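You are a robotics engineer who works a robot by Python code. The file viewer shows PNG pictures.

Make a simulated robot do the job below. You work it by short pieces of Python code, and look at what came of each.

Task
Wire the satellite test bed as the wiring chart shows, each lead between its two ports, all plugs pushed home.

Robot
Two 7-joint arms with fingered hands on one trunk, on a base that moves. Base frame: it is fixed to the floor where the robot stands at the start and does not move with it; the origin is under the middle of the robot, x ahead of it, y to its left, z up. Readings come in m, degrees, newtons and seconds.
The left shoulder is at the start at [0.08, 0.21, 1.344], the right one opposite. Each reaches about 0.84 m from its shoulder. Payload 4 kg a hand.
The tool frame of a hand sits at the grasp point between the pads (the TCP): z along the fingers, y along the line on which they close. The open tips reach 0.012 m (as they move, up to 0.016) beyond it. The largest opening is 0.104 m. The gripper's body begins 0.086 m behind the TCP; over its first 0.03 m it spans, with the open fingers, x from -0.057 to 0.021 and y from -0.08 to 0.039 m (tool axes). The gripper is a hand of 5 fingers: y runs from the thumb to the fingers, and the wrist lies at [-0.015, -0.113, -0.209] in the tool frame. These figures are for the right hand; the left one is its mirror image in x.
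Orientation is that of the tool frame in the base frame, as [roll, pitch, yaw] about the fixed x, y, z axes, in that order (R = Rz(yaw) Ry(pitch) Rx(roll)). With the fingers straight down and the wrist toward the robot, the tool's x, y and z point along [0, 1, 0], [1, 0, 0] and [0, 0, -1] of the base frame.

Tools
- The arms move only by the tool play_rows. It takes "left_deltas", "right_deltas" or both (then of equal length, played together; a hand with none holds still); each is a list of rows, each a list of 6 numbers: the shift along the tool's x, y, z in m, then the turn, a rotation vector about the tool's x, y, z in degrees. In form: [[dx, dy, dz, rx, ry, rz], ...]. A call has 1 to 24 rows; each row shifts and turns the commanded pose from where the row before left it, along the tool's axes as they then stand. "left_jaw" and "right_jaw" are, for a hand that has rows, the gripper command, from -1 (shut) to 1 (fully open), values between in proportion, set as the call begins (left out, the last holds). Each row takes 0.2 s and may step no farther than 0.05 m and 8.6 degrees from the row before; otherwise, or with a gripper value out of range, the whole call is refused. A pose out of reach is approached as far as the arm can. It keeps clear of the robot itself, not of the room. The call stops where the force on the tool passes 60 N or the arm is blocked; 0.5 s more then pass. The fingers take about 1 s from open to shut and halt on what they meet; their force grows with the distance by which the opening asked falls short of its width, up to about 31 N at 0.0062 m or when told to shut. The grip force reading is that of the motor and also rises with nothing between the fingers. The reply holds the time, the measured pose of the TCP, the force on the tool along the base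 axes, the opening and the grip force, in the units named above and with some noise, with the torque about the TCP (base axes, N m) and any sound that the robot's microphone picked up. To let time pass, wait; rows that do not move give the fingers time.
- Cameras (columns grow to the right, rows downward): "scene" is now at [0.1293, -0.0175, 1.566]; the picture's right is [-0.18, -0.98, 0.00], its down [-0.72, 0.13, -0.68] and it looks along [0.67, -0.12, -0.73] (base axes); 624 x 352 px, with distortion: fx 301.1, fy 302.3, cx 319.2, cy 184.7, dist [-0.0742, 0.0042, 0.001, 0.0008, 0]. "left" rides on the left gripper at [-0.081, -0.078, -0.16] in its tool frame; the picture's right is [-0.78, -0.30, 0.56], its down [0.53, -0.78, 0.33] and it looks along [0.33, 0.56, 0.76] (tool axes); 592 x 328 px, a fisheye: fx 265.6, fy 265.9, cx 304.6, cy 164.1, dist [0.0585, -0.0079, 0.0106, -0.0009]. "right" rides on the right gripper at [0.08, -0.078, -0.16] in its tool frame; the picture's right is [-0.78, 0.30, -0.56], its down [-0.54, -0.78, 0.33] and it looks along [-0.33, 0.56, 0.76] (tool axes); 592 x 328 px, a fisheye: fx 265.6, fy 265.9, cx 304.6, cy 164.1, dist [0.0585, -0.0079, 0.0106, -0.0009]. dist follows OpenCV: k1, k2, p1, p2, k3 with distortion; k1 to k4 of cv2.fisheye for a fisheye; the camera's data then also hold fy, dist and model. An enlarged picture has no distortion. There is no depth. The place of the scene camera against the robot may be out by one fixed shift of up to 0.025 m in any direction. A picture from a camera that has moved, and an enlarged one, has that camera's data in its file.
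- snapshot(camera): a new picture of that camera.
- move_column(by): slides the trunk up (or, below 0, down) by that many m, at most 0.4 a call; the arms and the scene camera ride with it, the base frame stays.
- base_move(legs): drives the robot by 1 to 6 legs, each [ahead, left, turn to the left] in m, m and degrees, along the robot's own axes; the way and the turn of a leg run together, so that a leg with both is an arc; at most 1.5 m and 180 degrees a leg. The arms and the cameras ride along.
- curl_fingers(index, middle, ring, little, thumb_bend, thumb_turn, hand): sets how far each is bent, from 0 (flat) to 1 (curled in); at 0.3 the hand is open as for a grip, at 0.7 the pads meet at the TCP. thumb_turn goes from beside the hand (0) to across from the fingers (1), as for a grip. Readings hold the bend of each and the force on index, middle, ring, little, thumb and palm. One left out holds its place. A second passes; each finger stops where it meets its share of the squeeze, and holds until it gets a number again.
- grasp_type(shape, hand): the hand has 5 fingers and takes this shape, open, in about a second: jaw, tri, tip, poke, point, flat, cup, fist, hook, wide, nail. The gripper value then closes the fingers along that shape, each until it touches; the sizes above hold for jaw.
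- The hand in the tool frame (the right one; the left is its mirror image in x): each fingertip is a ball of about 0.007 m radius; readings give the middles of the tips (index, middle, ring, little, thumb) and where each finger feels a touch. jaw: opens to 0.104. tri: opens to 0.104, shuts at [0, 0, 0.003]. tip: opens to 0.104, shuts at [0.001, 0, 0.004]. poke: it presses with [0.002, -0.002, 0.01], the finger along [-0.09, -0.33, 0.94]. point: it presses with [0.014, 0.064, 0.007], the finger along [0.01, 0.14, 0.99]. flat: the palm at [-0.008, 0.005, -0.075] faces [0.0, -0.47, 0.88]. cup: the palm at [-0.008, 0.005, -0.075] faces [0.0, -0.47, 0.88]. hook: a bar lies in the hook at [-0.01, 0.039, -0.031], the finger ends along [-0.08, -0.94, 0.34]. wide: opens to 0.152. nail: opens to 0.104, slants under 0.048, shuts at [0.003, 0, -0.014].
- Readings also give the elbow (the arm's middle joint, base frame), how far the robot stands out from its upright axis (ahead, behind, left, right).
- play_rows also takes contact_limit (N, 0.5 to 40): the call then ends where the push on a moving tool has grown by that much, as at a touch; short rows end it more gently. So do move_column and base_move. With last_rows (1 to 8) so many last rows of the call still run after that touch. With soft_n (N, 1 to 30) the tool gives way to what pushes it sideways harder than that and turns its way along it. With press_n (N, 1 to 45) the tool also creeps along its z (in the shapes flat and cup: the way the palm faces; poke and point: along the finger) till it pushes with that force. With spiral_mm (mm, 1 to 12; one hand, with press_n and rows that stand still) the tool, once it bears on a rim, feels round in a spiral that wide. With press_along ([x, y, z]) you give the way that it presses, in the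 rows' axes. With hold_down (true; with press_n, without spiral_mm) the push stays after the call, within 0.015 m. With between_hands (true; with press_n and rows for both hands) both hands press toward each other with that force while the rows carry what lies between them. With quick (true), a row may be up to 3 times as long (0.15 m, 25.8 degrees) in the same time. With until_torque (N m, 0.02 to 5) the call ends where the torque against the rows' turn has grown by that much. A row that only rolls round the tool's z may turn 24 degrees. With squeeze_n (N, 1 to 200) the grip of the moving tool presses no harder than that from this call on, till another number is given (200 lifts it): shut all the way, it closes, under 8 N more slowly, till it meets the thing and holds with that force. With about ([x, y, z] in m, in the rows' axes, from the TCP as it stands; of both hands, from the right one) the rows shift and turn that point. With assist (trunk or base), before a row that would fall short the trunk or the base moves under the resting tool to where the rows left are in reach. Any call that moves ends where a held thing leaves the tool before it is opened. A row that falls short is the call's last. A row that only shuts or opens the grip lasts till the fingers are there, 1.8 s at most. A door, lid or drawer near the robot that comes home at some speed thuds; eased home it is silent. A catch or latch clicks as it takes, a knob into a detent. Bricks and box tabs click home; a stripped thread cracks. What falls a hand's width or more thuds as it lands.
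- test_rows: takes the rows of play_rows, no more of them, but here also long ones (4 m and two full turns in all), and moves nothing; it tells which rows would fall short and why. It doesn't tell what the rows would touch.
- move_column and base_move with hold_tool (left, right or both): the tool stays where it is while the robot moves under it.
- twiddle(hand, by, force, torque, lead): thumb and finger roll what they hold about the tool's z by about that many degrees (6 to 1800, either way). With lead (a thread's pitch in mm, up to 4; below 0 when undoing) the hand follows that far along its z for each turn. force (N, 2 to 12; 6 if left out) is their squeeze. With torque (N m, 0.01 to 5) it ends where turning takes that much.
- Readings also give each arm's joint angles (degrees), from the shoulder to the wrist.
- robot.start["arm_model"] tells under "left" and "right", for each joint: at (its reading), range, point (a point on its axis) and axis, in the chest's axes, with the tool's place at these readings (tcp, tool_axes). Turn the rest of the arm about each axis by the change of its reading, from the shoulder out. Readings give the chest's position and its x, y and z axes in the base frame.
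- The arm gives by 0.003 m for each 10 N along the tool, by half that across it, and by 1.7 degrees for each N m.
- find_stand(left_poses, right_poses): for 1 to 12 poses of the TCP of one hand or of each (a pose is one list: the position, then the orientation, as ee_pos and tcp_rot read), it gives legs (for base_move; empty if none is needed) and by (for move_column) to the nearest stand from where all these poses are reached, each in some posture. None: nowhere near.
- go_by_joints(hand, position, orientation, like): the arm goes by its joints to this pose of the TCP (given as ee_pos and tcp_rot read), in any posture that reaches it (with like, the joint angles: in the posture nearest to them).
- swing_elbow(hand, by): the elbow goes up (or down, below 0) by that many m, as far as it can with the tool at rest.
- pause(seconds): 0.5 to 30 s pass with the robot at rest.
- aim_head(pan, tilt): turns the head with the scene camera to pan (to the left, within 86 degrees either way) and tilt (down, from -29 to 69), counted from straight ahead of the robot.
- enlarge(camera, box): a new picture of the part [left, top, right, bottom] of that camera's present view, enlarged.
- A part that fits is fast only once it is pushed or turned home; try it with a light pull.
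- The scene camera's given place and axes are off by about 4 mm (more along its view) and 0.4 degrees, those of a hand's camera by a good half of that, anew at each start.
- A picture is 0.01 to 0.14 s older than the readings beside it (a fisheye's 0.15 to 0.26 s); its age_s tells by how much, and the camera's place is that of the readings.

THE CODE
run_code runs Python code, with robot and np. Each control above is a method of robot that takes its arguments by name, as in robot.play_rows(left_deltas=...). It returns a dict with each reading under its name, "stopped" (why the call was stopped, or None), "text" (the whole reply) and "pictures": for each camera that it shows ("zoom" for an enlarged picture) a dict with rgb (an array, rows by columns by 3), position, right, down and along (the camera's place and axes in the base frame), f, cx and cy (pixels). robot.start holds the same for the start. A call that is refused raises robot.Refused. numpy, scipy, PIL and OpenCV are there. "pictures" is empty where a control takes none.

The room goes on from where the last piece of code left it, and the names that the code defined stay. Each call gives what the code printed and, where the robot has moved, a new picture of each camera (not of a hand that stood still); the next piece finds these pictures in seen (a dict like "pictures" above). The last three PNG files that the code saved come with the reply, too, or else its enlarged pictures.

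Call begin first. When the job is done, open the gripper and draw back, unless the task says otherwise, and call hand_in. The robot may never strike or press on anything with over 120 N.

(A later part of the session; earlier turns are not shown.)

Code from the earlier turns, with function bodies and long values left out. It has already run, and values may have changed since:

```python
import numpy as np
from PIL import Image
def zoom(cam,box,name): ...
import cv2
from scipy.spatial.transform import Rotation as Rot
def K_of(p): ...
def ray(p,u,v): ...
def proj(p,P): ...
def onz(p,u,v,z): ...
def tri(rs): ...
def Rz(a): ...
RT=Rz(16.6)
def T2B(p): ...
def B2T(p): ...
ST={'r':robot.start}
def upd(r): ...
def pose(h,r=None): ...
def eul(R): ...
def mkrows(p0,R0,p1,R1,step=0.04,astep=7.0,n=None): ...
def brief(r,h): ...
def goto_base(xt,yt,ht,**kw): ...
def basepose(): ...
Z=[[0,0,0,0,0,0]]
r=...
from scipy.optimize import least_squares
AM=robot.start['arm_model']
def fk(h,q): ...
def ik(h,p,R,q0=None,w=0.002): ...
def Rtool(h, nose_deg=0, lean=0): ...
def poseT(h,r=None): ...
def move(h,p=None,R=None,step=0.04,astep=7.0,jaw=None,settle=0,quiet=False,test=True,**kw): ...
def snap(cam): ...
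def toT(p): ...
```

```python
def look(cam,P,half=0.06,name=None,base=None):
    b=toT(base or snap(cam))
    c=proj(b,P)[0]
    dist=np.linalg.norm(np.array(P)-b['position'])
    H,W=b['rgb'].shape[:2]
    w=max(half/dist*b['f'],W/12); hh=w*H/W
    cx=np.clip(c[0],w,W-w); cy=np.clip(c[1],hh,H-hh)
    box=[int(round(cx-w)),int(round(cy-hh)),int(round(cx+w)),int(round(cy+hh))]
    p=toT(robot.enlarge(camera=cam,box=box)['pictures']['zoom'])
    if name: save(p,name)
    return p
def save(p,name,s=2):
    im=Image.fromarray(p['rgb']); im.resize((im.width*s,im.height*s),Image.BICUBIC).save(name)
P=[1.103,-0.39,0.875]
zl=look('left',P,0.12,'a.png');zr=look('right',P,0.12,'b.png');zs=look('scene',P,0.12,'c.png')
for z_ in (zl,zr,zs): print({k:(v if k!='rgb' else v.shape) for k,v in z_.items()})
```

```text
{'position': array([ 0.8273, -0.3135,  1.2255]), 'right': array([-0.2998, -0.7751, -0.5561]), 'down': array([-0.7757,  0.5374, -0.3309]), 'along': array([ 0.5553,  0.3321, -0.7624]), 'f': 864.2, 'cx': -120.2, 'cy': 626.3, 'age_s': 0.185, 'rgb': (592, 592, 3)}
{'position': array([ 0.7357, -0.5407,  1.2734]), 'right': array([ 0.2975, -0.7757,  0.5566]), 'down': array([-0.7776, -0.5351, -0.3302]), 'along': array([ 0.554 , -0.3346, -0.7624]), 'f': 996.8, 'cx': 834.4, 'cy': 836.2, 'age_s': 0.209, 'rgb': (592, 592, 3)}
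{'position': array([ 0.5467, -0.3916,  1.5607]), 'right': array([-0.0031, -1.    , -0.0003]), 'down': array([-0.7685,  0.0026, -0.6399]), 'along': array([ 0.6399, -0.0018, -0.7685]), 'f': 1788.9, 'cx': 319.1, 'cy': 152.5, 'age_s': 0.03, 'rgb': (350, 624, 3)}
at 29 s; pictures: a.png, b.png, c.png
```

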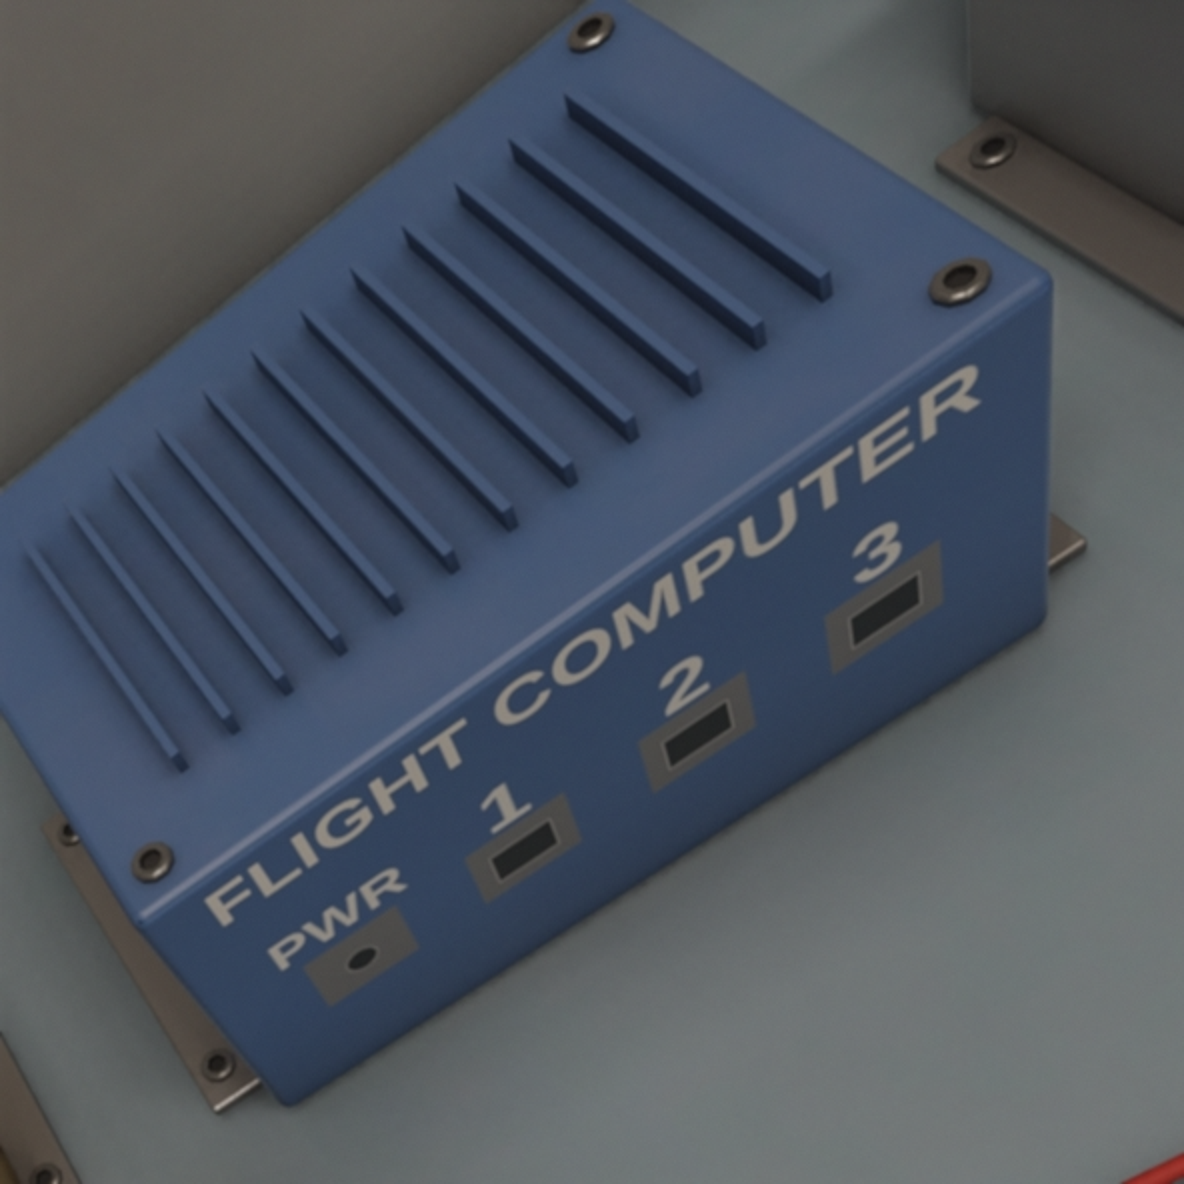

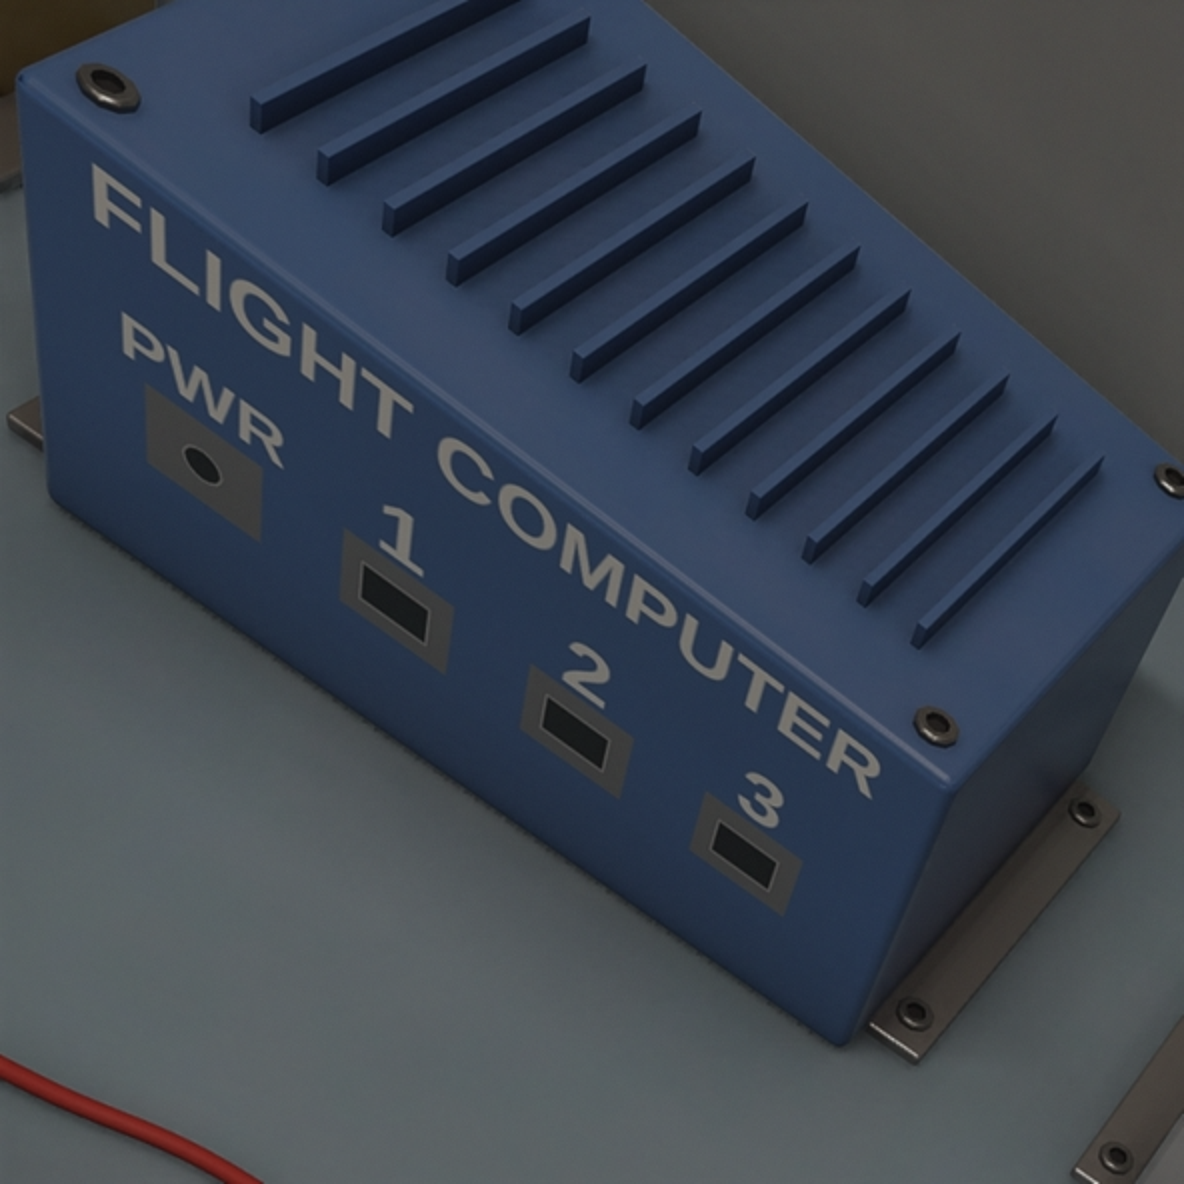

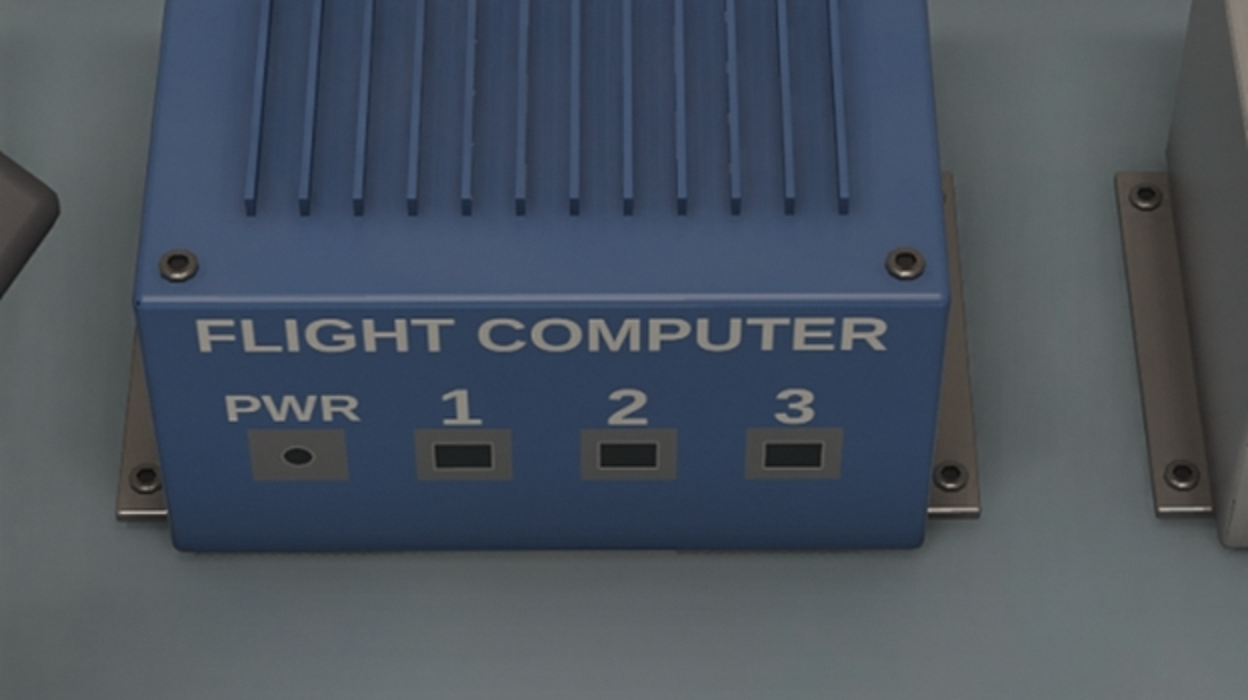

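```python
def r2(p,U,V,s=2): return ray(p,(U+0.5)/s-0.5,(V+0.5)/s-0.5)
obs={'PWR':((362,958),(202,465),(297,456)),'1':((524,851),(395,603),(463,456)),'2':((698,735),(574,732),(628,455)),'3':((885,610),(744,856),(793,454)),
'scrL':((151,858),(108,83),(178,262)),'scrR':((960,277),(936,721),(905,260)),'BL':((288,1105),(49,497),(174,551)),'BR':((1045,622),(843,1046),(922,548))}
for k,(a_,b_,c_) in obs.items():
    P,e=tri([r2(zl,*a_),r2(zr,*b_)])
    o,d=r2(zs,*c_); v=P-o; miss=v-d*(v@d)
    print(k,P,np.round(e,4),'scene miss',miss)
```

```text
PWR [ 1.0425 -0.325   0.899 ] [0.003 0.003] scene miss [-0.0056 -0.0108 -0.0056]
1 [ 1.0429 -0.3621  0.8984] [0.0032 0.0032] scene miss [-0.0059 -0.0097 -0.0051]
2 [ 1.0429 -0.3993  0.8986] [0.0032 0.0032] scene miss [-0.0062 -0.0088 -0.0048]
3 [ 1.0433 -0.4368  0.8978] [0.0031 0.0031] scene miss [-0.0066 -0.0081 -0.0046]
scrL [ 1.0529 -0.3027  0.9543] [0.0029 0.0029] scene miss [-0.0058 -0.0112 -0.0068]
scrR [ 1.0534 -0.4593  0.9537] [0.0032 0.0032] scene miss [-0.0072 -0.0073 -0.0054]
BL [ 1.0433 -0.2943  0.8623] [0.0026 0.0026] scene miss [-0.0047 -0.0122 -0.0053]
BR [ 1.0451 -0.468   0.8597] [0.0039 0.0039] scene miss [-0.0062 -0.007  -0.0038]
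at 29 s; pictures: none, as the robot has not moved
```

```python
def rect(p,org,ex,ey,w,h,res):
    # picture resampled on a plane: org = centre, ex = to the right, ey = downward
    nx,ny=int(w/res),int(h/res)
    X,Y=np.meshgrid((np.arange(nx)-(nx-1)/2)*res,(np.arange(ny)-(ny-1)/2)*res)
    P=np.array(org)+X[...,None]*np.array(ex)+Y[...,None]*np.array(ey)
    uv=proj(p,P.reshape(-1,3)).reshape(ny,nx,2).astype(np.float32)
    return cv2.remap(np.ascontiguousarray(p['rgb']),uv[...,0],uv[...,1],cv2.INTER_CUBIC),P
def both(pl=None,Rl=None,pr=None,Rr=None,step=0.04,astep=7.0,**kw):
    a0,A0=poseT('left');b0,B0=poseT('right')
    pl=a0 if pl is None else np.array(pl,float);pr=b0 if pr is None else np.array(pr,float)
    Rl=A0 if Rl is None else Rl;Rr=B0 if Rr is None else Rr
    n=max(len(mkrows(a0,A0,pl,Rl,step,astep)),len(mkrows(b0,B0,pr,Rr,step,astep)))
    l=mkrows(a0,A0,pl,Rl,n=n);r_=mkrows(b0,B0,pr,Rr,n=n)
    for i in range(0,n,24):
        t=robot.test_rows(left_deltas=l[i:i+24],right_deltas=r_[i:i+24])
        if 'every row' not in t['text']: print('TEST',t['text'].split('\n')[0]); return None
        r=upd(robot.play_rows(left_deltas=l[i:i+24],right_deltas=r_[i:i+24],**kw))
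        if r['stopped']: break
    brief(r,'left');brief(r,'right');return r
def move(h,p=None,R=None,step=0.04,astep=7.0,jaw=None,settle=0,quiet=False,test=True,force=False,**kw):
    p0,R0=poseT(h)
    p=p0 if p is None else np.array(p,float); R=R0 if R is None else R
    rows=mkrows(p0,R0,p,R,step,astep)+Z*settle
    big=np.linalg.norm(p-p0)>0.02 or Rot.from_matrix(R0.T@R).magnitude()>0.1
    for i in range(0,len(rows),24):
        k={h+'_deltas':rows[i:i+24]}
        if test and big:
            t=robot.test_rows(**k)
            if 'every row' not in t['text']:
                print('TEST:',t['text'].split('\n')[0])
                if not force: raise RuntimeError('out of reach')
        if jaw is not None: k[h+'_jaw']=jaw
        r=upd(robot.play_rows(**k,**kw))
        if r['stopped']: break
    if not quiet: brief(r,h)
    return r
RD=Rot.from_euler('xyz',[180,0,90],degrees=True).as_matrix()
def Rdef(yaw=0,pitch=0,roll=0):
    return Rz(yaw)@Rot.from_euler('y',-pitch,degrees=True).as_matrix()@Rot.from_euler('x',roll,degrees=True).as_matrix()@RD
both([0.88,0.0,1.03],Rdef(0,20),[0.88,-0.78,1.03],Rdef(0,20))
ims=[]
for cam,y in [('left',-0.05),('right',-0.7),('scene',-0.39)]:
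    p=toT(snap(cam))
    im,_=rect(p,[1.043,-0.39,0.91],[0,-1,0],[0,0,-1],1.1,0.14,0.0007);ims.append(im)
Image.fromarray(np.vstack(ims)).save('a.png')
```

```text
left T [ 0.8807 -0.0011  1.0278] rpyT [160.1  -0.2  89.9] F [0.2 0.2 0.2] open 0.0371 grip 0.1 stop None snd []
right T [ 0.8801 -0.7807  1.0285] rpyT [160.    0.1  90.2] F [ 0.4  0.3 -0.2] open 0.0363 grip 0.0 stop None snd []
at 31 s; pictures: scene, right, left, a.png
```

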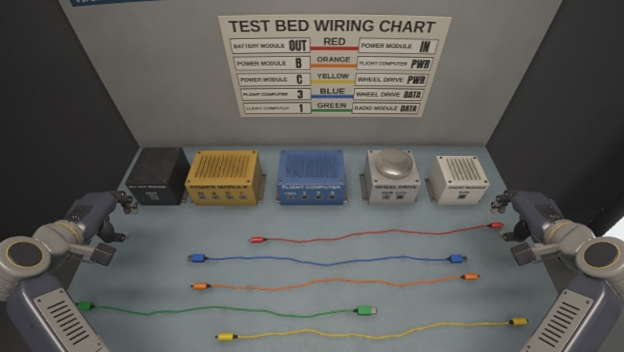

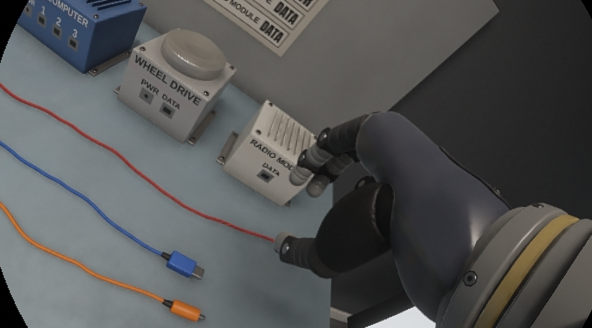

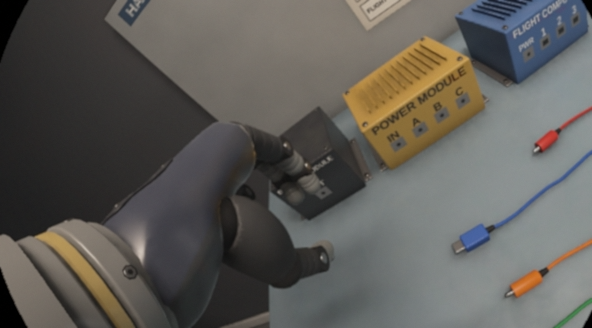

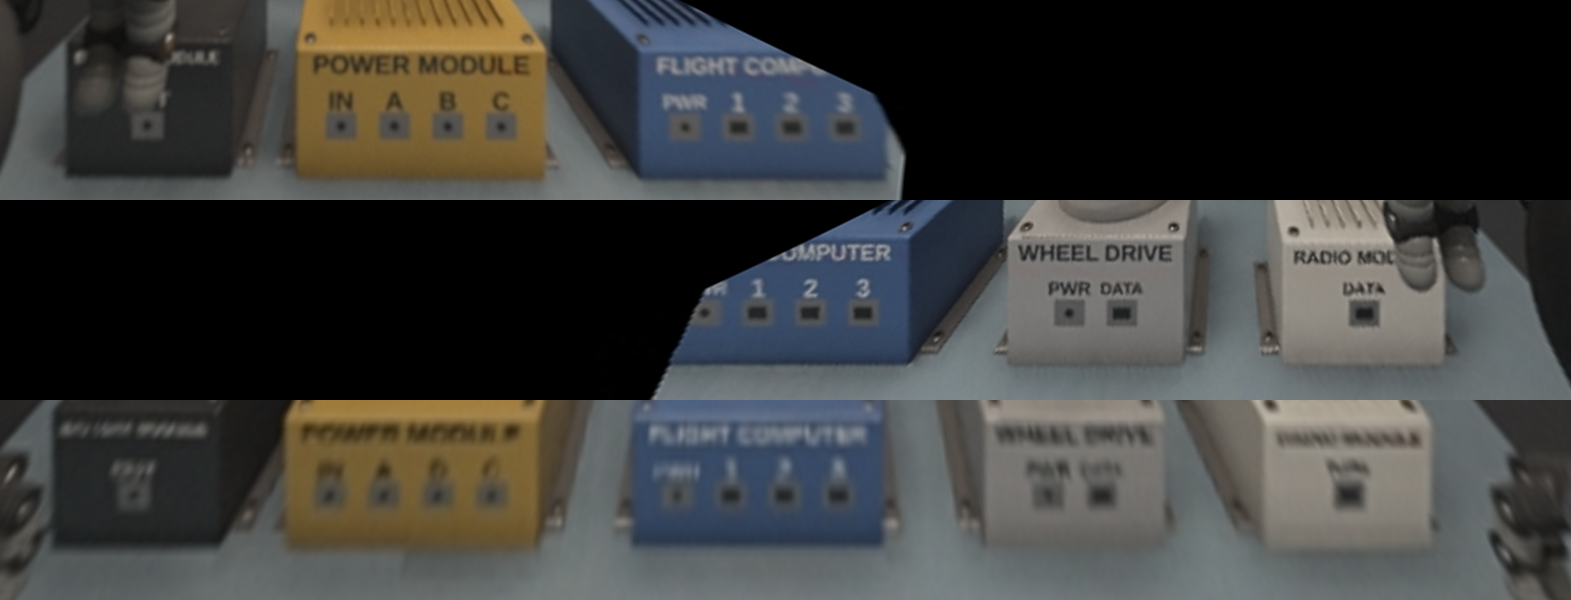

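```python
PORT={'OUT':0.055,'IN':-0.081,'A':-0.118,'B':-0.155,'C':-0.192,'FP':-0.324,'F1':-0.361,'F2':-0.398,'F3':-0.435,'WP':-0.585,'WD':-0.622,'RD':-0.792}
PORT={k:np.array([1.045,v,0.897]) for k,v in PORT.items()}
USB={'F1','F2','F3','WD','RD'}
GROUPS=[['OUT'],['IN','A','B','C'],['FP','F1','F2','F3'],['WP','WD'],['RD']]
RES=0.0002
def templ(usb):
    X,Y=np.meshgrid((np.arange(99)-49)*RES,(np.arange(85)-42)*RES)
    if usb: d=np.maximum(abs(X)-0.0063,abs(Y)-0.0043)
    else: d=np.hypot(X,Y)-0.0031
    t=np.where(d<0,0.3,np.where(d<0.0006,1.15,1.0)).astype(np.float32)
    return cv2.GaussianBlur(t,(0,0),1.5)
TP={True:templ(True),False:templ(False)}
def detect(p,k,win=0.022,P0=None):
    im,P=rect(p,PORT[k] if P0 is None else P0,[0,-1,0],[0,0,-1],0.02+2*win,0.017+2*win,RES)
    g=im.astype(np.float32).mean(2)
    m=cv2.matchTemplate(g,TP[k in USB],cv2.TM_CCOEFF_NORMED)
    j,i=np.unravel_index(np.argmax(m),m.shape)
    sc=m[j,i]
    if not(0<i<m.shape[1]-1 and 0<j<m.shape[0]-1): return None,0,im
    di=0.5*(m[j,i-1]-m[j,i+1])/(m[j,i-1]-2*m[j,i]+m[j,i+1]);dj=0.5*(m[j-1,i]-m[j+1,i])/(m[j-1,i]-2*m[j,i]+m[j+1,i])
    Q=P[j+42,i+49]+np.array([0,-1,0])*di*RES+np.array([0,0,-1])*dj*RES
    return Q,sc,im
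OBS=[]
def visible(b,P,m=8):
    v=np.array(P)-b['position']
    if v@b['along']/np.linalg.norm(v)<0.5: return False
    u=proj(b,P)[0];H,W=b['rgb'].shape[:2]
    return m<u[0]<W-m and m<u[1]<H-m
def survey(cams,win=0.016,fix=None):
    for cam in cams:
        b0=snap(cam);b=toT(b0);out=[]
        for g in GROUPS:
            gs=[k for k in g if visible(b,PORT[k])]
            if not gs: continue
            c=np.mean([PORT[k] for k in gs],0)
            if abs(c[1]-b['position'][1])>0.55: continue
            try: p=look(cam,c,0.045+0.02*len(gs),base=b0)
            except robot.Refused as e: print('refused',e); continue
            for k in gs:
                pc=fix(cam,p) if fix else p
                Q,sc,im=detect(pc,k,win)
                if sc>0.85:
                    uv=proj(pc,Q)[0]
                    OBS.append(dict(cam=cam,k=k,uv=uv,p={a_:b_ for a_,b_ in p.items() if a_!='rgb'},base=basepose(),t=ST['r']['clock']))
                    out.append('%s %.2f (%.1f,%.1f)'%(k,sc,*((Q-PORT[k])[1:]*1000)))
                else: out.append('%s x%.2f'%(k,sc))
        print(cam,'; '.join(out))
survey(['left','right'])
survey(['scene'],win=0.019)
```

```text
left OUT 0.98 (2.9,-8.2); IN 0.98 (2.0,-8.3); A 0.98 (1.3,-8.3); B 0.98 (0.6,-8.5); C 0.99 (-0.1,-8.6); FP 0.97 (2.3,-8.7); F1 0.98 (1.6,-8.8); F2 0.98 (1.1,-8.8)
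right F2 0.99 (-7.7,2.0); F3 0.98 (-7.9,1.9); WP 0.95 (-3.6,1.7); WD 0.96 (-3.7,1.6); RD 0.96 (-5.1,1.5)
scene OUT 0.98 (12.9,11.1); IN 0.98 (10.7,11.2); A 0.97 (9.7,11.3); B 0.98 (8.7,11.2); C 0.98 (7.8,11.2); FP 0.99 (9.2,11.5); F1 0.98 (8.4,11.5); F2 0.98 (7.5,11.6); F3 0.98 (6.7,11.5); WP 0.98 (8.6,11.6); WD 0.98 (7.9,11.6); RD 0.98 (3.7,12.0)
at 31 s; pictures: 061_zoom.png, 062_zoom.png, 063_zoom.png
```

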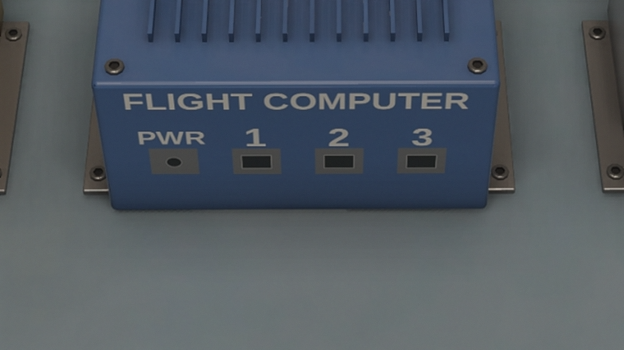

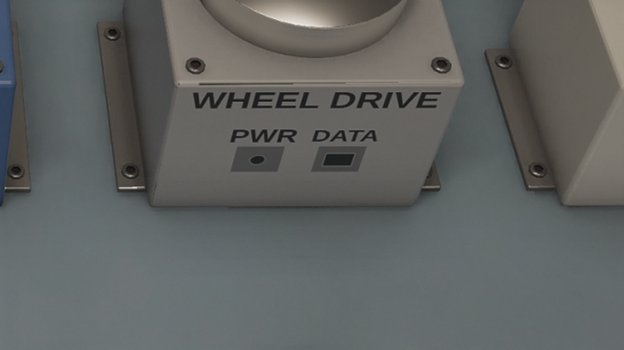

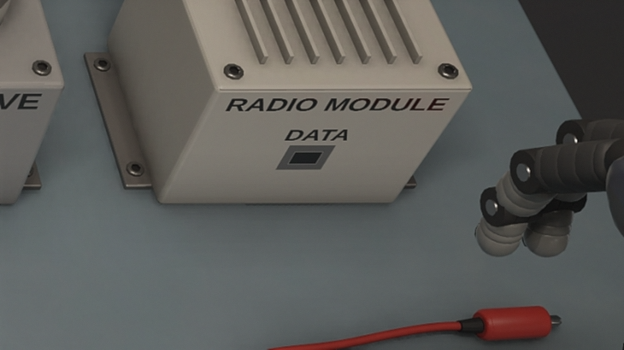

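```python
def mir(y): return -0.784-y
def sym(x,y,z,yaw,pitch,roll):
    r=both([x,y,z],Rdef(yaw,pitch,roll),[x,mir(y),z],Rdef(-yaw,pitch,-roll),step=0.035,astep=6)
    if r is None: return
    upd(robot.pause(seconds=0.6))
    print(ST['r']['left_elbow'],ST['r']['left_joint angles'])
    survey(['left','right'])
sym(0.95,-0.05,0.99,25,35,0)
sym(0.96,-0.17,0.99,0,40,20)
sym(0.93,-0.2,1.0,-30,20,0)
Image.fromarray(snap('scene')['rgb']).save('a.png')
```

```text
left T [ 0.9506 -0.05    0.992 ] rpyT [145.1   0.1 115.3] F [-0.6 -0.6  0.1] open 0.0371 grip 0.1 stop None snd []
right T [ 0.9501 -0.7328  0.9911] rpyT [145.   -0.1  64.7] F [ 0.2 -0.3  0.5] open 0.0363 grip 0.0 stop None snd []
[0.4934, -0.0508, 1.0471] [13.3, -3.9, -0.8, 100.0, -27.4, -27.1, 28.9]
left OUT 0.98 (-1.7,-7.8); IN 0.97 (-1.5,-7.5); A 0.98 (-1.9,-7.4); B 0.98 (-2.2,-7.5); C 0.98 (-2.5,-7.5)
right WP 0.95 (-1.1,2.2); WD 0.96 (-0.7,2.2); RD 0.95 (0.4,2.2)
left T [ 0.9605 -0.1687  0.9899] rpyT [138.1 -15.1 103.2] F [0.5 0.2 0. ] open 0.0371 grip 0.1 stop None snd []
right T [ 0.9598 -0.615   0.9901] rpyT [138.2  15.   76.8] F [ 0.1 -0.   0. ] open 0.0363 grip 0.1 stop None snd []
[0.478, -0.0458, 1.0475] [6.4, -6.9, -14.9, 97.3, -66.3, -27.0, 51.5]
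left OUT x0.34; IN 0.98 (0.3,-7.8); A 0.98 (-0.4,-7.8); B 0.98 (-0.9,-7.9); C 0.98 (-1.3,-7.9); FP 0.98 (1.6,-8.1); F1 0.98 (1.3,-8.1)
right F2 0.95 (-3.3,-0.3); F3 0.96 (-3.1,-0.4); WP 0.94 (2.8,-0.7); WD 0.94 (3.2,-0.8); RD x0.84
left T [ 0.9285 -0.2018  0.9998] rpyT [159.9  -0.2  59.7] F [ 0.6  0.3 -0.2] open 0.0371 grip 0.0 stop None snd []
right T [ 0.9295 -0.5839  0.9989] rpyT [160.4   0.3 120.3] F [ 0.2  0.1 -0.1] open 0.0363 grip 0.0 stop None snd []
[0.5466, -0.0308, 1.042] [3.5, 6.6, 14.0, 102.1, 40.3, -68.8, -49.4]
left IN x0.45; A x0.21; B x0.49; C 0.98 (-1.1,-4.9); FP 0.98 (1.9,-5.3); F1 0.99 (1.5,-5.4); F2 0.99 (1.1,-5.4); F3 0.99 (0.7,-5.6); WP 0.98 (4.0,-5.9); WD 0.99 (3.6,-6.0)
right B 0.97 (-7.3,-0.4); C 0.97 (-7.7,-0.5); FP 0.96 (-4.4,-0.6); F1 0.96 (-4.7,-0.7); F2 0.96 (-5.0,-0.7); F3 0.96 (-5.2,-0.8); WP 0.96 (-1.0,-1.0); WD x0.55
at 39 s; pictures: scene, right, left, a.png
```

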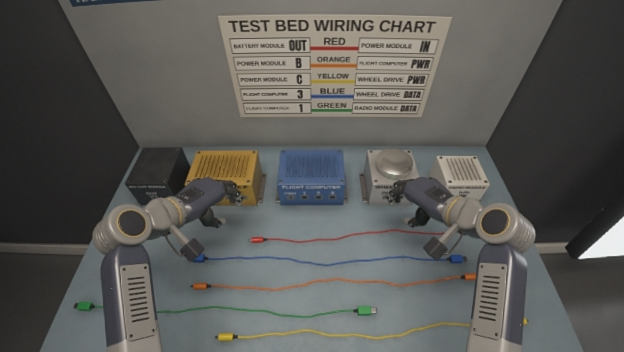

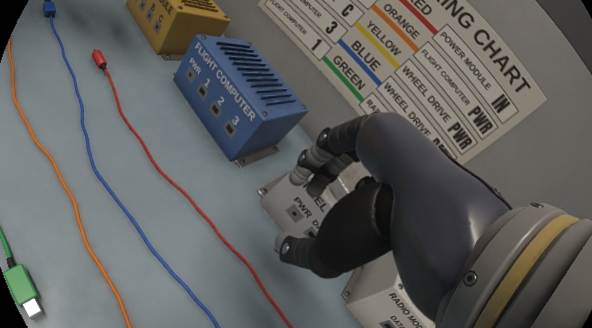

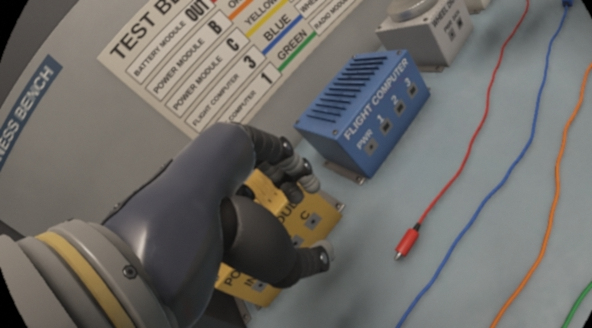

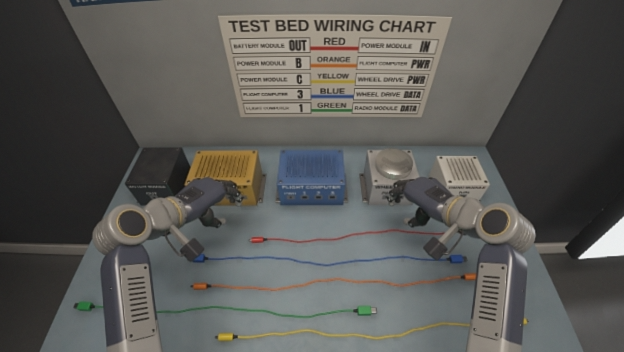

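```python
sym(0.92,-0.15,1.08,-55,10,-10)
sym(0.92,-0.15,1.10,0,0,0)
sym(0.92,-0.12,1.02,55,15,0)
for pan,tilt in [(25,60),(-25,40),(0,62)]:
    upd(robot.aim_head(pan=pan,tilt=tilt));upd(robot.pause(seconds=0.5));survey(['scene'],win=0.019)
def corr(p,c):
    q=dict(p);M=np.stack([p['right'],p['down'],p['along']],1)
    q['position']=p['position']+M@c[:3]
    M2=M@Rot.from_rotvec(c[3:6]).as_matrix()
    q['right'],q['down'],q['along']=M2.T
    return q
KS=list(PORT)
def BA(OBS,verbose=True):
    cams=['left','right','scene']
    def unpack(x): return {c:x[6*i:6*i+6] for i,c in enumerate(cams)},x[18:21],x[21:].reshape(-1,3)
    def res(x,full=False):
        C,sh,P=unpack(x);out=[]
        for o in OBS:
            q=corr(o['p'],C[o['cam']])
            if o['cam']=='scene': q['position']=q['position']+Rz(o['base'][2])@sh
            X=P[KS.index(o['k'])]
            out.append((proj(q,X)[0]-o['uv'])/q['f']*((X-q['position'])@q['along'])*1000)
        out=np.array(out)
        if full: return out
        pr=np.r_[x[0:3]/0.003,x[3:6]/0.006,x[6:9]/0.003,x[9:12]/0.006,x[12:15]/0.005,x[15:18]/0.008,x[18:21]/0.015]
        return np.r_[out.ravel()/0.5,pr]
    x0=np.r_[np.zeros(21),np.array([PORT[k] for k in KS]).ravel()]
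    s=least_squares(res,x0,x_scale=0.001,loss='soft_l1')
    C,sh,P=unpack(s.x);e=res(s.x,True)
    if verbose:
        for c in cams: print(c,(C[c][:3]*1000).round(1),np.degrees(C[c][3:]).round(2),'rms',np.sqrt((e[[o['cam']==c for o in OBS]]**2).mean()).round(2))
        print('shift',sh)
        for k,X in zip(KS,P): print(k,X)
    return C,sh,dict(zip(KS,P)),e
CC,SH,PP,e=BA(OBS)
Image.fromarray(snap('scene')['rgb']).save('a.png')
```

```text
left T [ 0.9186 -0.1502  1.0796] rpyT [169.9   9.9  33.5] F [-0.1  0.8 -0.1] open 0.0371 grip 0.0 stop None snd []
right T [ 0.9211 -0.6349  1.0809] rpyT [169.9 -10.  146.7] F [ 0.2 -0.2  0.5] open 0.0363 grip 0.0 stop None snd []
[0.6715, 0.0622, 1.095] [18.1, 37.8, 11.6, 82.9, 45.7, -114.3, -57.4]
left IN 0.96 (2.3,-2.3); A x0.40; B x0.00; C 0.97 (1.5,-2.7); FP 0.98 (4.8,-3.6); F1 0.99 (4.5,-3.8); F2 0.99 (4.2,-3.8); F3 0.98 (3.7,-4.1); WP 0.96 (7.5,-4.3); WD 0.97 (7.2,-4.5)
right FP 0.98 (-4.0,1.3); F1 0.98 (-4.5,1.4); F2 0.98 (-5.1,1.5); F3 0.98 (-5.4,1.4); WP 0.96 (-1.9,1.6); WD x0.44
left T [ 0.9199 -0.1484  1.1008] rpyT [-179.8    0.    89.9] F [-0.4  0.2 -0.6] open 0.0371 grip 0.1 stop None snd []
right T [ 0.9195 -0.6339  1.1009] rpyT [179.9  -0.4  90.2] F [1.  0.4 0.5] open 0.0363 grip 0.1 stop None snd []
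[0.6473, 0.0172, 1.0722] [5.2, 28.8, 4.5, 110.4, 3.9, -102.5, -7.8]
left OUT x0.06; IN 0.92 (1.2,-8.9); A 0.98 (0.2,-8.6); B 0.98 (-0.7,-8.7); C 0.98 (-1.6,-8.7); FP 0.97 (-0.4,-8.4); F1 0.98 (-1.3,-8.4); F2 0.99 (-2.1,-8.2); F3 0.98 (-3.1,-8.3)
right FP 0.96 (-7.3,8.9); F1 0.98 (-7.0,8.9); F2 0.98 (-6.7,9.1); F3 0.98 (-6.2,9.0); WP 0.96 (0.3,9.2); WD 0.96 (0.8,9.2); RD x0.28
left T [ 0.9194 -0.1213  1.0208] rpyT [164.9   0.2 144.8] F [-0.1  0.1 -0.4] open 0.0371 grip 0.1 stop None snd []
right T [ 0.9207 -0.6645  1.0199] rpyT [164.7   0.   34.9] F [ 0.3 -0.5  0.2] open 0.0363 grip 0.0 stop None snd []
[0.5844, -0.0222, 1.0502] [-9.7, 14.2, -2.5, 100.8, -46.0, -88.9, 57.0]
left OUT 0.96 (-5.3,-4.1); IN 0.96 (-4.7,-3.2); A 0.96 (-5.0,-3.0); B 0.97 (-5.1,-3.0); C 0.98 (-5.3,-2.9)
right WP 0.92 (1.4,10.1); WD 0.93 (2.9,10.2); RD 0.92 (9.1,11.1)
scene OUT x0.80; IN x0.00; A x0.42; B x0.39; C x0.41; FP 0.98 (9.8,7.6); F1 0.98 (8.9,7.6); F2 0.97 (7.9,7.7); F3 0.98 (6.9,7.6); WP 0.97 (8.6,7.7); WD x0.27; RD x0.38
scene IN x0.40; A x0.40; B x0.31; C 0.97 (6.3,13.8); FP 0.97 (7.7,13.9); F1 0.98 (6.9,14.0); F2 0.98 (6.1,14.2); F3 0.98 (5.3,14.2); WP x0.42; WD x0.27; RD x0.48
scene OUT x0.00; IN x0.41; A x0.00; B x0.40; C x0.34; FP 0.98 (8.8,10.8); F1 0.98 (7.9,10.7); F2 0.98 (7.0,10.9); F3 0.98 (6.2,10.7); WP x0.48; WD x0.24; RD x0.00
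left [-2.5 -1.8 -0.1] [ 0.18  0.07 -0.36] rms 0.58
right [ 1.8  0.5 -0.4] [-0.15 -0.09 -0.27] rms 0.52
scene [-1.   1.  -1.8] [-0.1   0.27 -0.17] rms 0.12
shift [ 0.0067 -0.007  -0.0148]
OUT [1.0499 0.0587 0.8895]
IN [ 1.049  -0.0802  0.891 ]
A [ 1.0493 -0.1179  0.8907]
B [ 1.0497 -0.1558  0.8904]
C [ 1.0497 -0.1939  0.8908]
FP [ 1.05   -0.3245  0.8913]
F1 [ 1.0501 -0.3625  0.8914]
F2 [ 1.0501 -0.4005  0.8918]
F3 [ 1.0499 -0.4385  0.8921]
WP [ 1.0506 -0.5873  0.892 ]
WD [ 1.0508 -0.6253  0.8919]
RD [ 1.0523 -0.8017  0.8908]
at 53 s; pictures: scene, right, left, a.png
```

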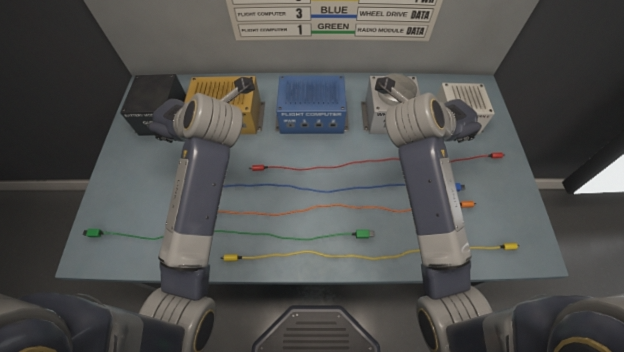

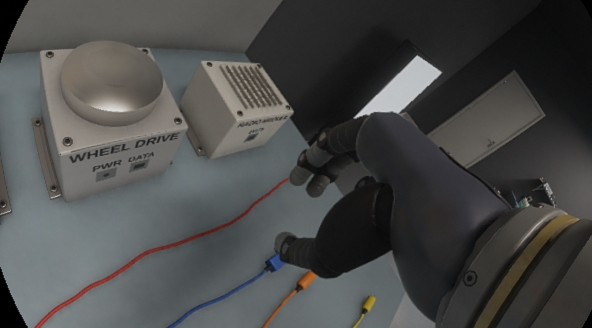

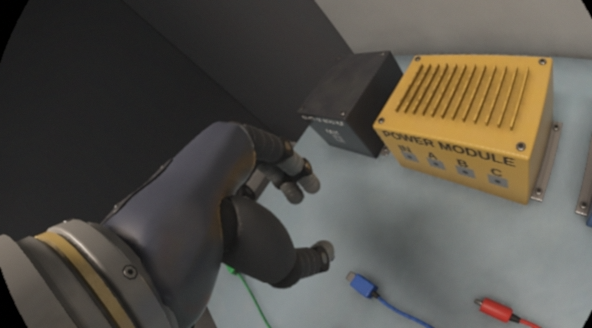

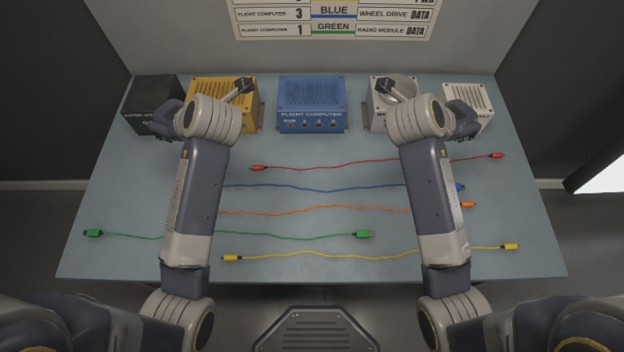

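```python
PORT={k:v.copy() for k,v in PP.items()}
def fix(cam,p):
    q=corr(p,CC[cam])
    if cam=='scene': q['position']=q['position']+Rz(basepose()[2])@SH
    return q
def csnap(cam): return fix(cam,toT(snap(cam)))
def clook(cam,P,half=0.05,name=None):
    b0=snap(cam);b=fix(cam,toT(b0))
    c=proj(b,P)[0]
    dist=np.linalg.norm(np.array(P)-b['position'])
    H,W=b['rgb'].shape[:2]
    w=max(half/dist*b['f'],W/12 if cam=='scene' else 30); hh=w*H/W if cam=='scene' else w
    cx=np.clip(c[0],w,W-w); cy=np.clip(c[1],hh,H-hh)
    box=[int(round(cx-w)),int(round(cy-hh)),int(round(cx+w)),int(round(cy+hh))]
    p=fix(cam,toT(robot.enlarge(camera=cam,box=box)['pictures']['zoom']))
    if name: save(p,name)
    return p
zl_,zr_,zs_=fix('left',zl),fix('right',zr),fix('scene',zs)
for k,(a_,b_,c_) in obs.items(): print(k,tri([r2(zl_,*a_),r2(zr_,*b_),r2(zs_,*c_)]))
sym(0.86,0.05,1.06,0,0,0)
upd(robot.aim_head(pan=0,tilt=58))
def topview(p,z=0.862,x0=0.62,x1=1.08,y0=-1.0,y1=0.25,res=0.0008):
    im,_=rect(p,[(x0+x1)/2,(y0+y1)/2,z],[0,-1,0],[-1,0,0],y1-y0,x1-x0,res)
    im=im.copy()
    for x in np.arange(np.ceil(x0*10)/10,x1,0.1):
        v=int((x1-x)/res);cv2.line(im,(0,v),(12,v),(255,255,255),1);cv2.putText(im,'%.1f'%x,(14,v+4),0,0.4,(255,255,255))
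    for y in np.arange(np.ceil(y0*10)/10,y1,0.1):
        u=int((y1-y)/res);cv2.line(im,(u,0),(u,12),(255,255,255),1);cv2.putText(im,'%.1f'%y,(u-14,24),0,0.4,(255,255,255))
    return im
Image.fromarray(topview(csnap('scene'))).save('a.png')
```

```text
PWR (array([ 1.0464, -0.3249,  0.8957]), [0.00010545243803608416, 0.00038292579036805106, 0.00033288815516304316])
1 (array([ 1.0468, -0.3626,  0.8954]), [0.00021399517664324417, 0.00016842873459694556, 0.0003625743750109974])
2 (array([ 1.0468, -0.4002,  0.8958]), [0.00020558392844653248, 0.00023151838018909345, 0.00041142739084458393])
3 (array([ 1.0472, -0.438 ,  0.8954]), [0.00010338314149340085, 0.0003819912656612888, 0.0004061421239448263])
scrL (array([ 1.0568, -0.3021,  0.9518]), [0.0001380675610936379, 0.00032190409668784965, 0.0003991506047782616])
scrR (array([ 1.0574, -0.4606,  0.9521]), [0.00019351736574811093, 0.0002036503583931643, 0.00038256736736168333])
BL (array([ 1.0475, -0.2935,  0.8576]), [0.0007176876159576774, 0.0006895911782824665, 0.00023231554123232916])
BR (array([ 1.0491, -0.47  ,  0.8568]), [0.0004848859367236558, 0.0004250751171835161, 0.0004992986232351028])
left T [0.8585 0.0496 1.059 ] rpyT [179.9  -0.1  90.2] F [ 0.4 -1.4  0.4] open 0.0371 grip 0.1 stop None snd []
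right T [ 0.8599 -0.8335  1.0585] rpyT [179.7  -0.4  90.2] F [0.1 0.9 0. ] open 0.0363 grip 0.1 stop None snd []
[0.6217, 0.0602, 1.0722] [31.0, 28.7, 18.2, 100.2, 18.6, -101.3, -40.6]
left OUT 0.98 (2.5,-9.3); IN 0.98 (0.8,-9.3); A 0.98 (-0.1,-9.4); B 0.98 (-1.0,-9.7); C 0.98 (-1.5,-10.2)
right WP 0.95 (0.2,2.9); WD 0.96 (0.7,2.7); RD 0.95 (2.7,2.2)
at 57 s; pictures: scene, right, left, a.png
```

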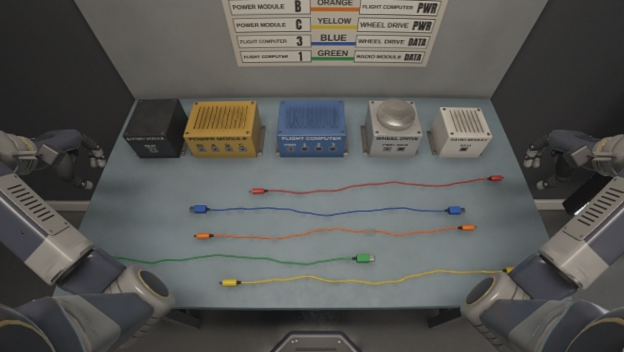

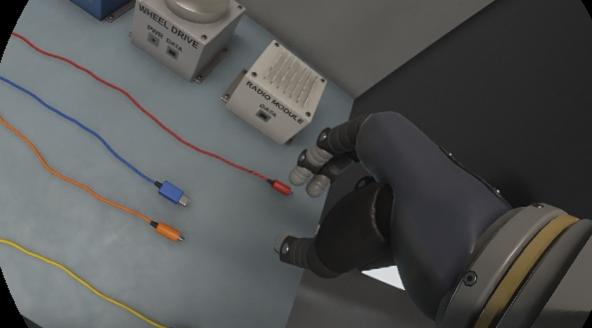

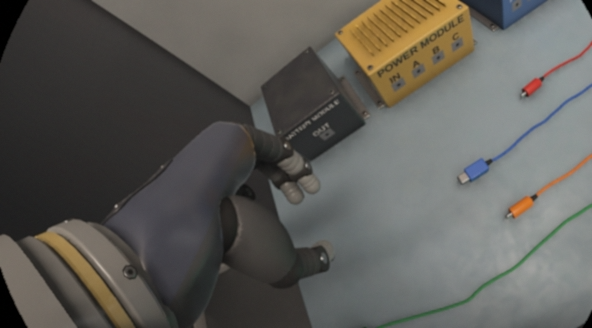

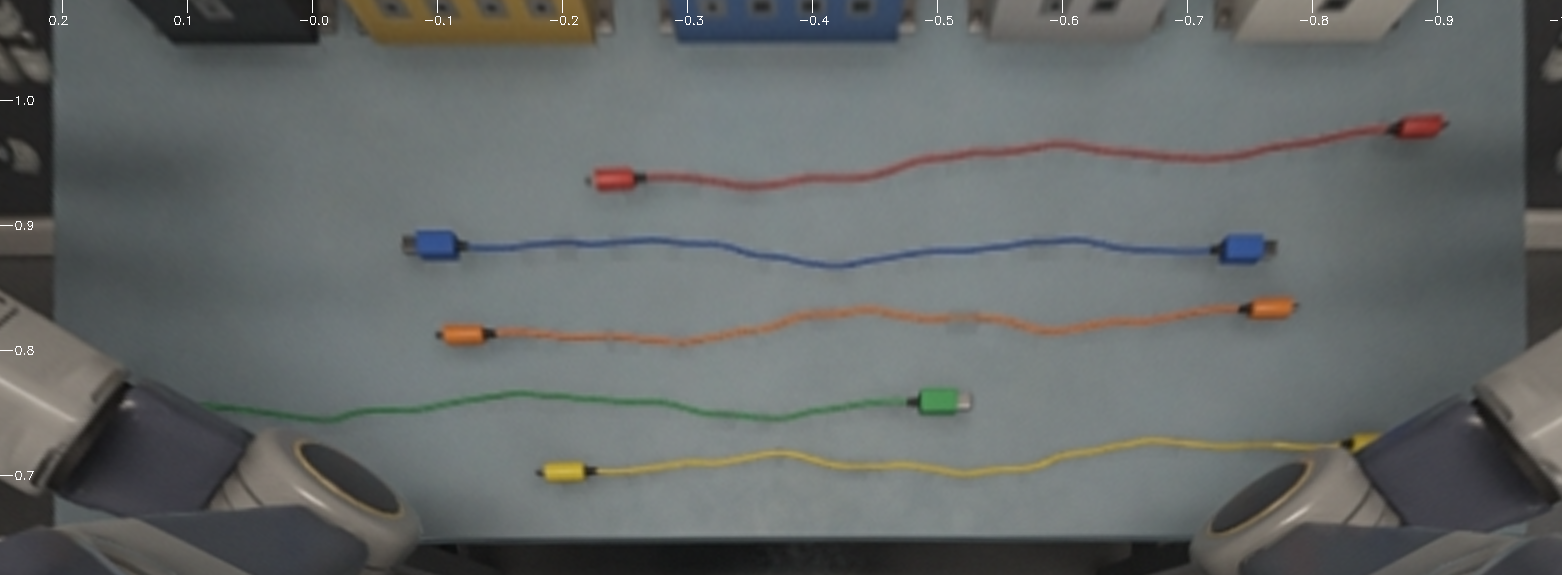

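```python
A=[];B=[]
for i in range(5):
    r=upd(robot.pause(seconds=0.5));p=snap('right')
    A.append(np.r_[p['position'],p['along']]);B.append(np.r_[r['right_ee_pos'],r['right_tcp_rot'],r['right_force']])
print(np.array(A));print(np.array(B))
def plugview(cam,P,z,name=None,w=0.08,res=0.00016,half=0.05):
    p=clook(cam,[P[0],P[1],z],half)
    im,G=rect(p,[P[0],P[1],z],[0,-1,0],[-1,0,0],w,w*0.6,res)
    return im,p
ims=[]
for P in [(0.978,-0.885),(0.883,-0.745),(0.834,-0.768)]:
    ims.append(np.hstack([plugview(c,P,0.862)[0] for c in ['right','scene']]))
Image.fromarray(np.vstack(ims)).save('a.png')
p=clook('right',[0.883,-0.745,0.862],0.035,'b.png')
```

```text
[[ 0.9641 -0.4998  1.2178  0.6308 -0.1547 -0.7603]
 [ 0.9641 -0.4998  1.2178  0.6308 -0.1547 -0.7603]
 [ 0.9641 -0.4998  1.2178  0.6309 -0.1547 -0.7603]
 [ 0.9641 -0.4998  1.2178  0.6308 -0.1546 -0.7603]
 [ 0.9641 -0.4998  1.2178  0.6308 -0.1547 -0.7603]]
[[  1.0626  -0.5529   1.0588 179.7     -0.4    106.7      0.2      0.3      0.1   ]
 [  1.0626  -0.5529   1.0588 179.7     -0.4    106.7      0.8     -0.4      0.    ]
 [  1.0626  -0.5529   1.0588 179.7     -0.4    106.7     -0.4      0.5      1.3   ]
 [  1.0626  -0.5529   1.0588 179.7     -0.4    106.7     -0.5      0.4     -0.8   ]
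 [  1.0626  -0.5529   1.0588 179.7     -0.4    106.7     -0.2     -0.3     -0.7   ]]
at 60 s; pictures: scene, a.png, b.png
```

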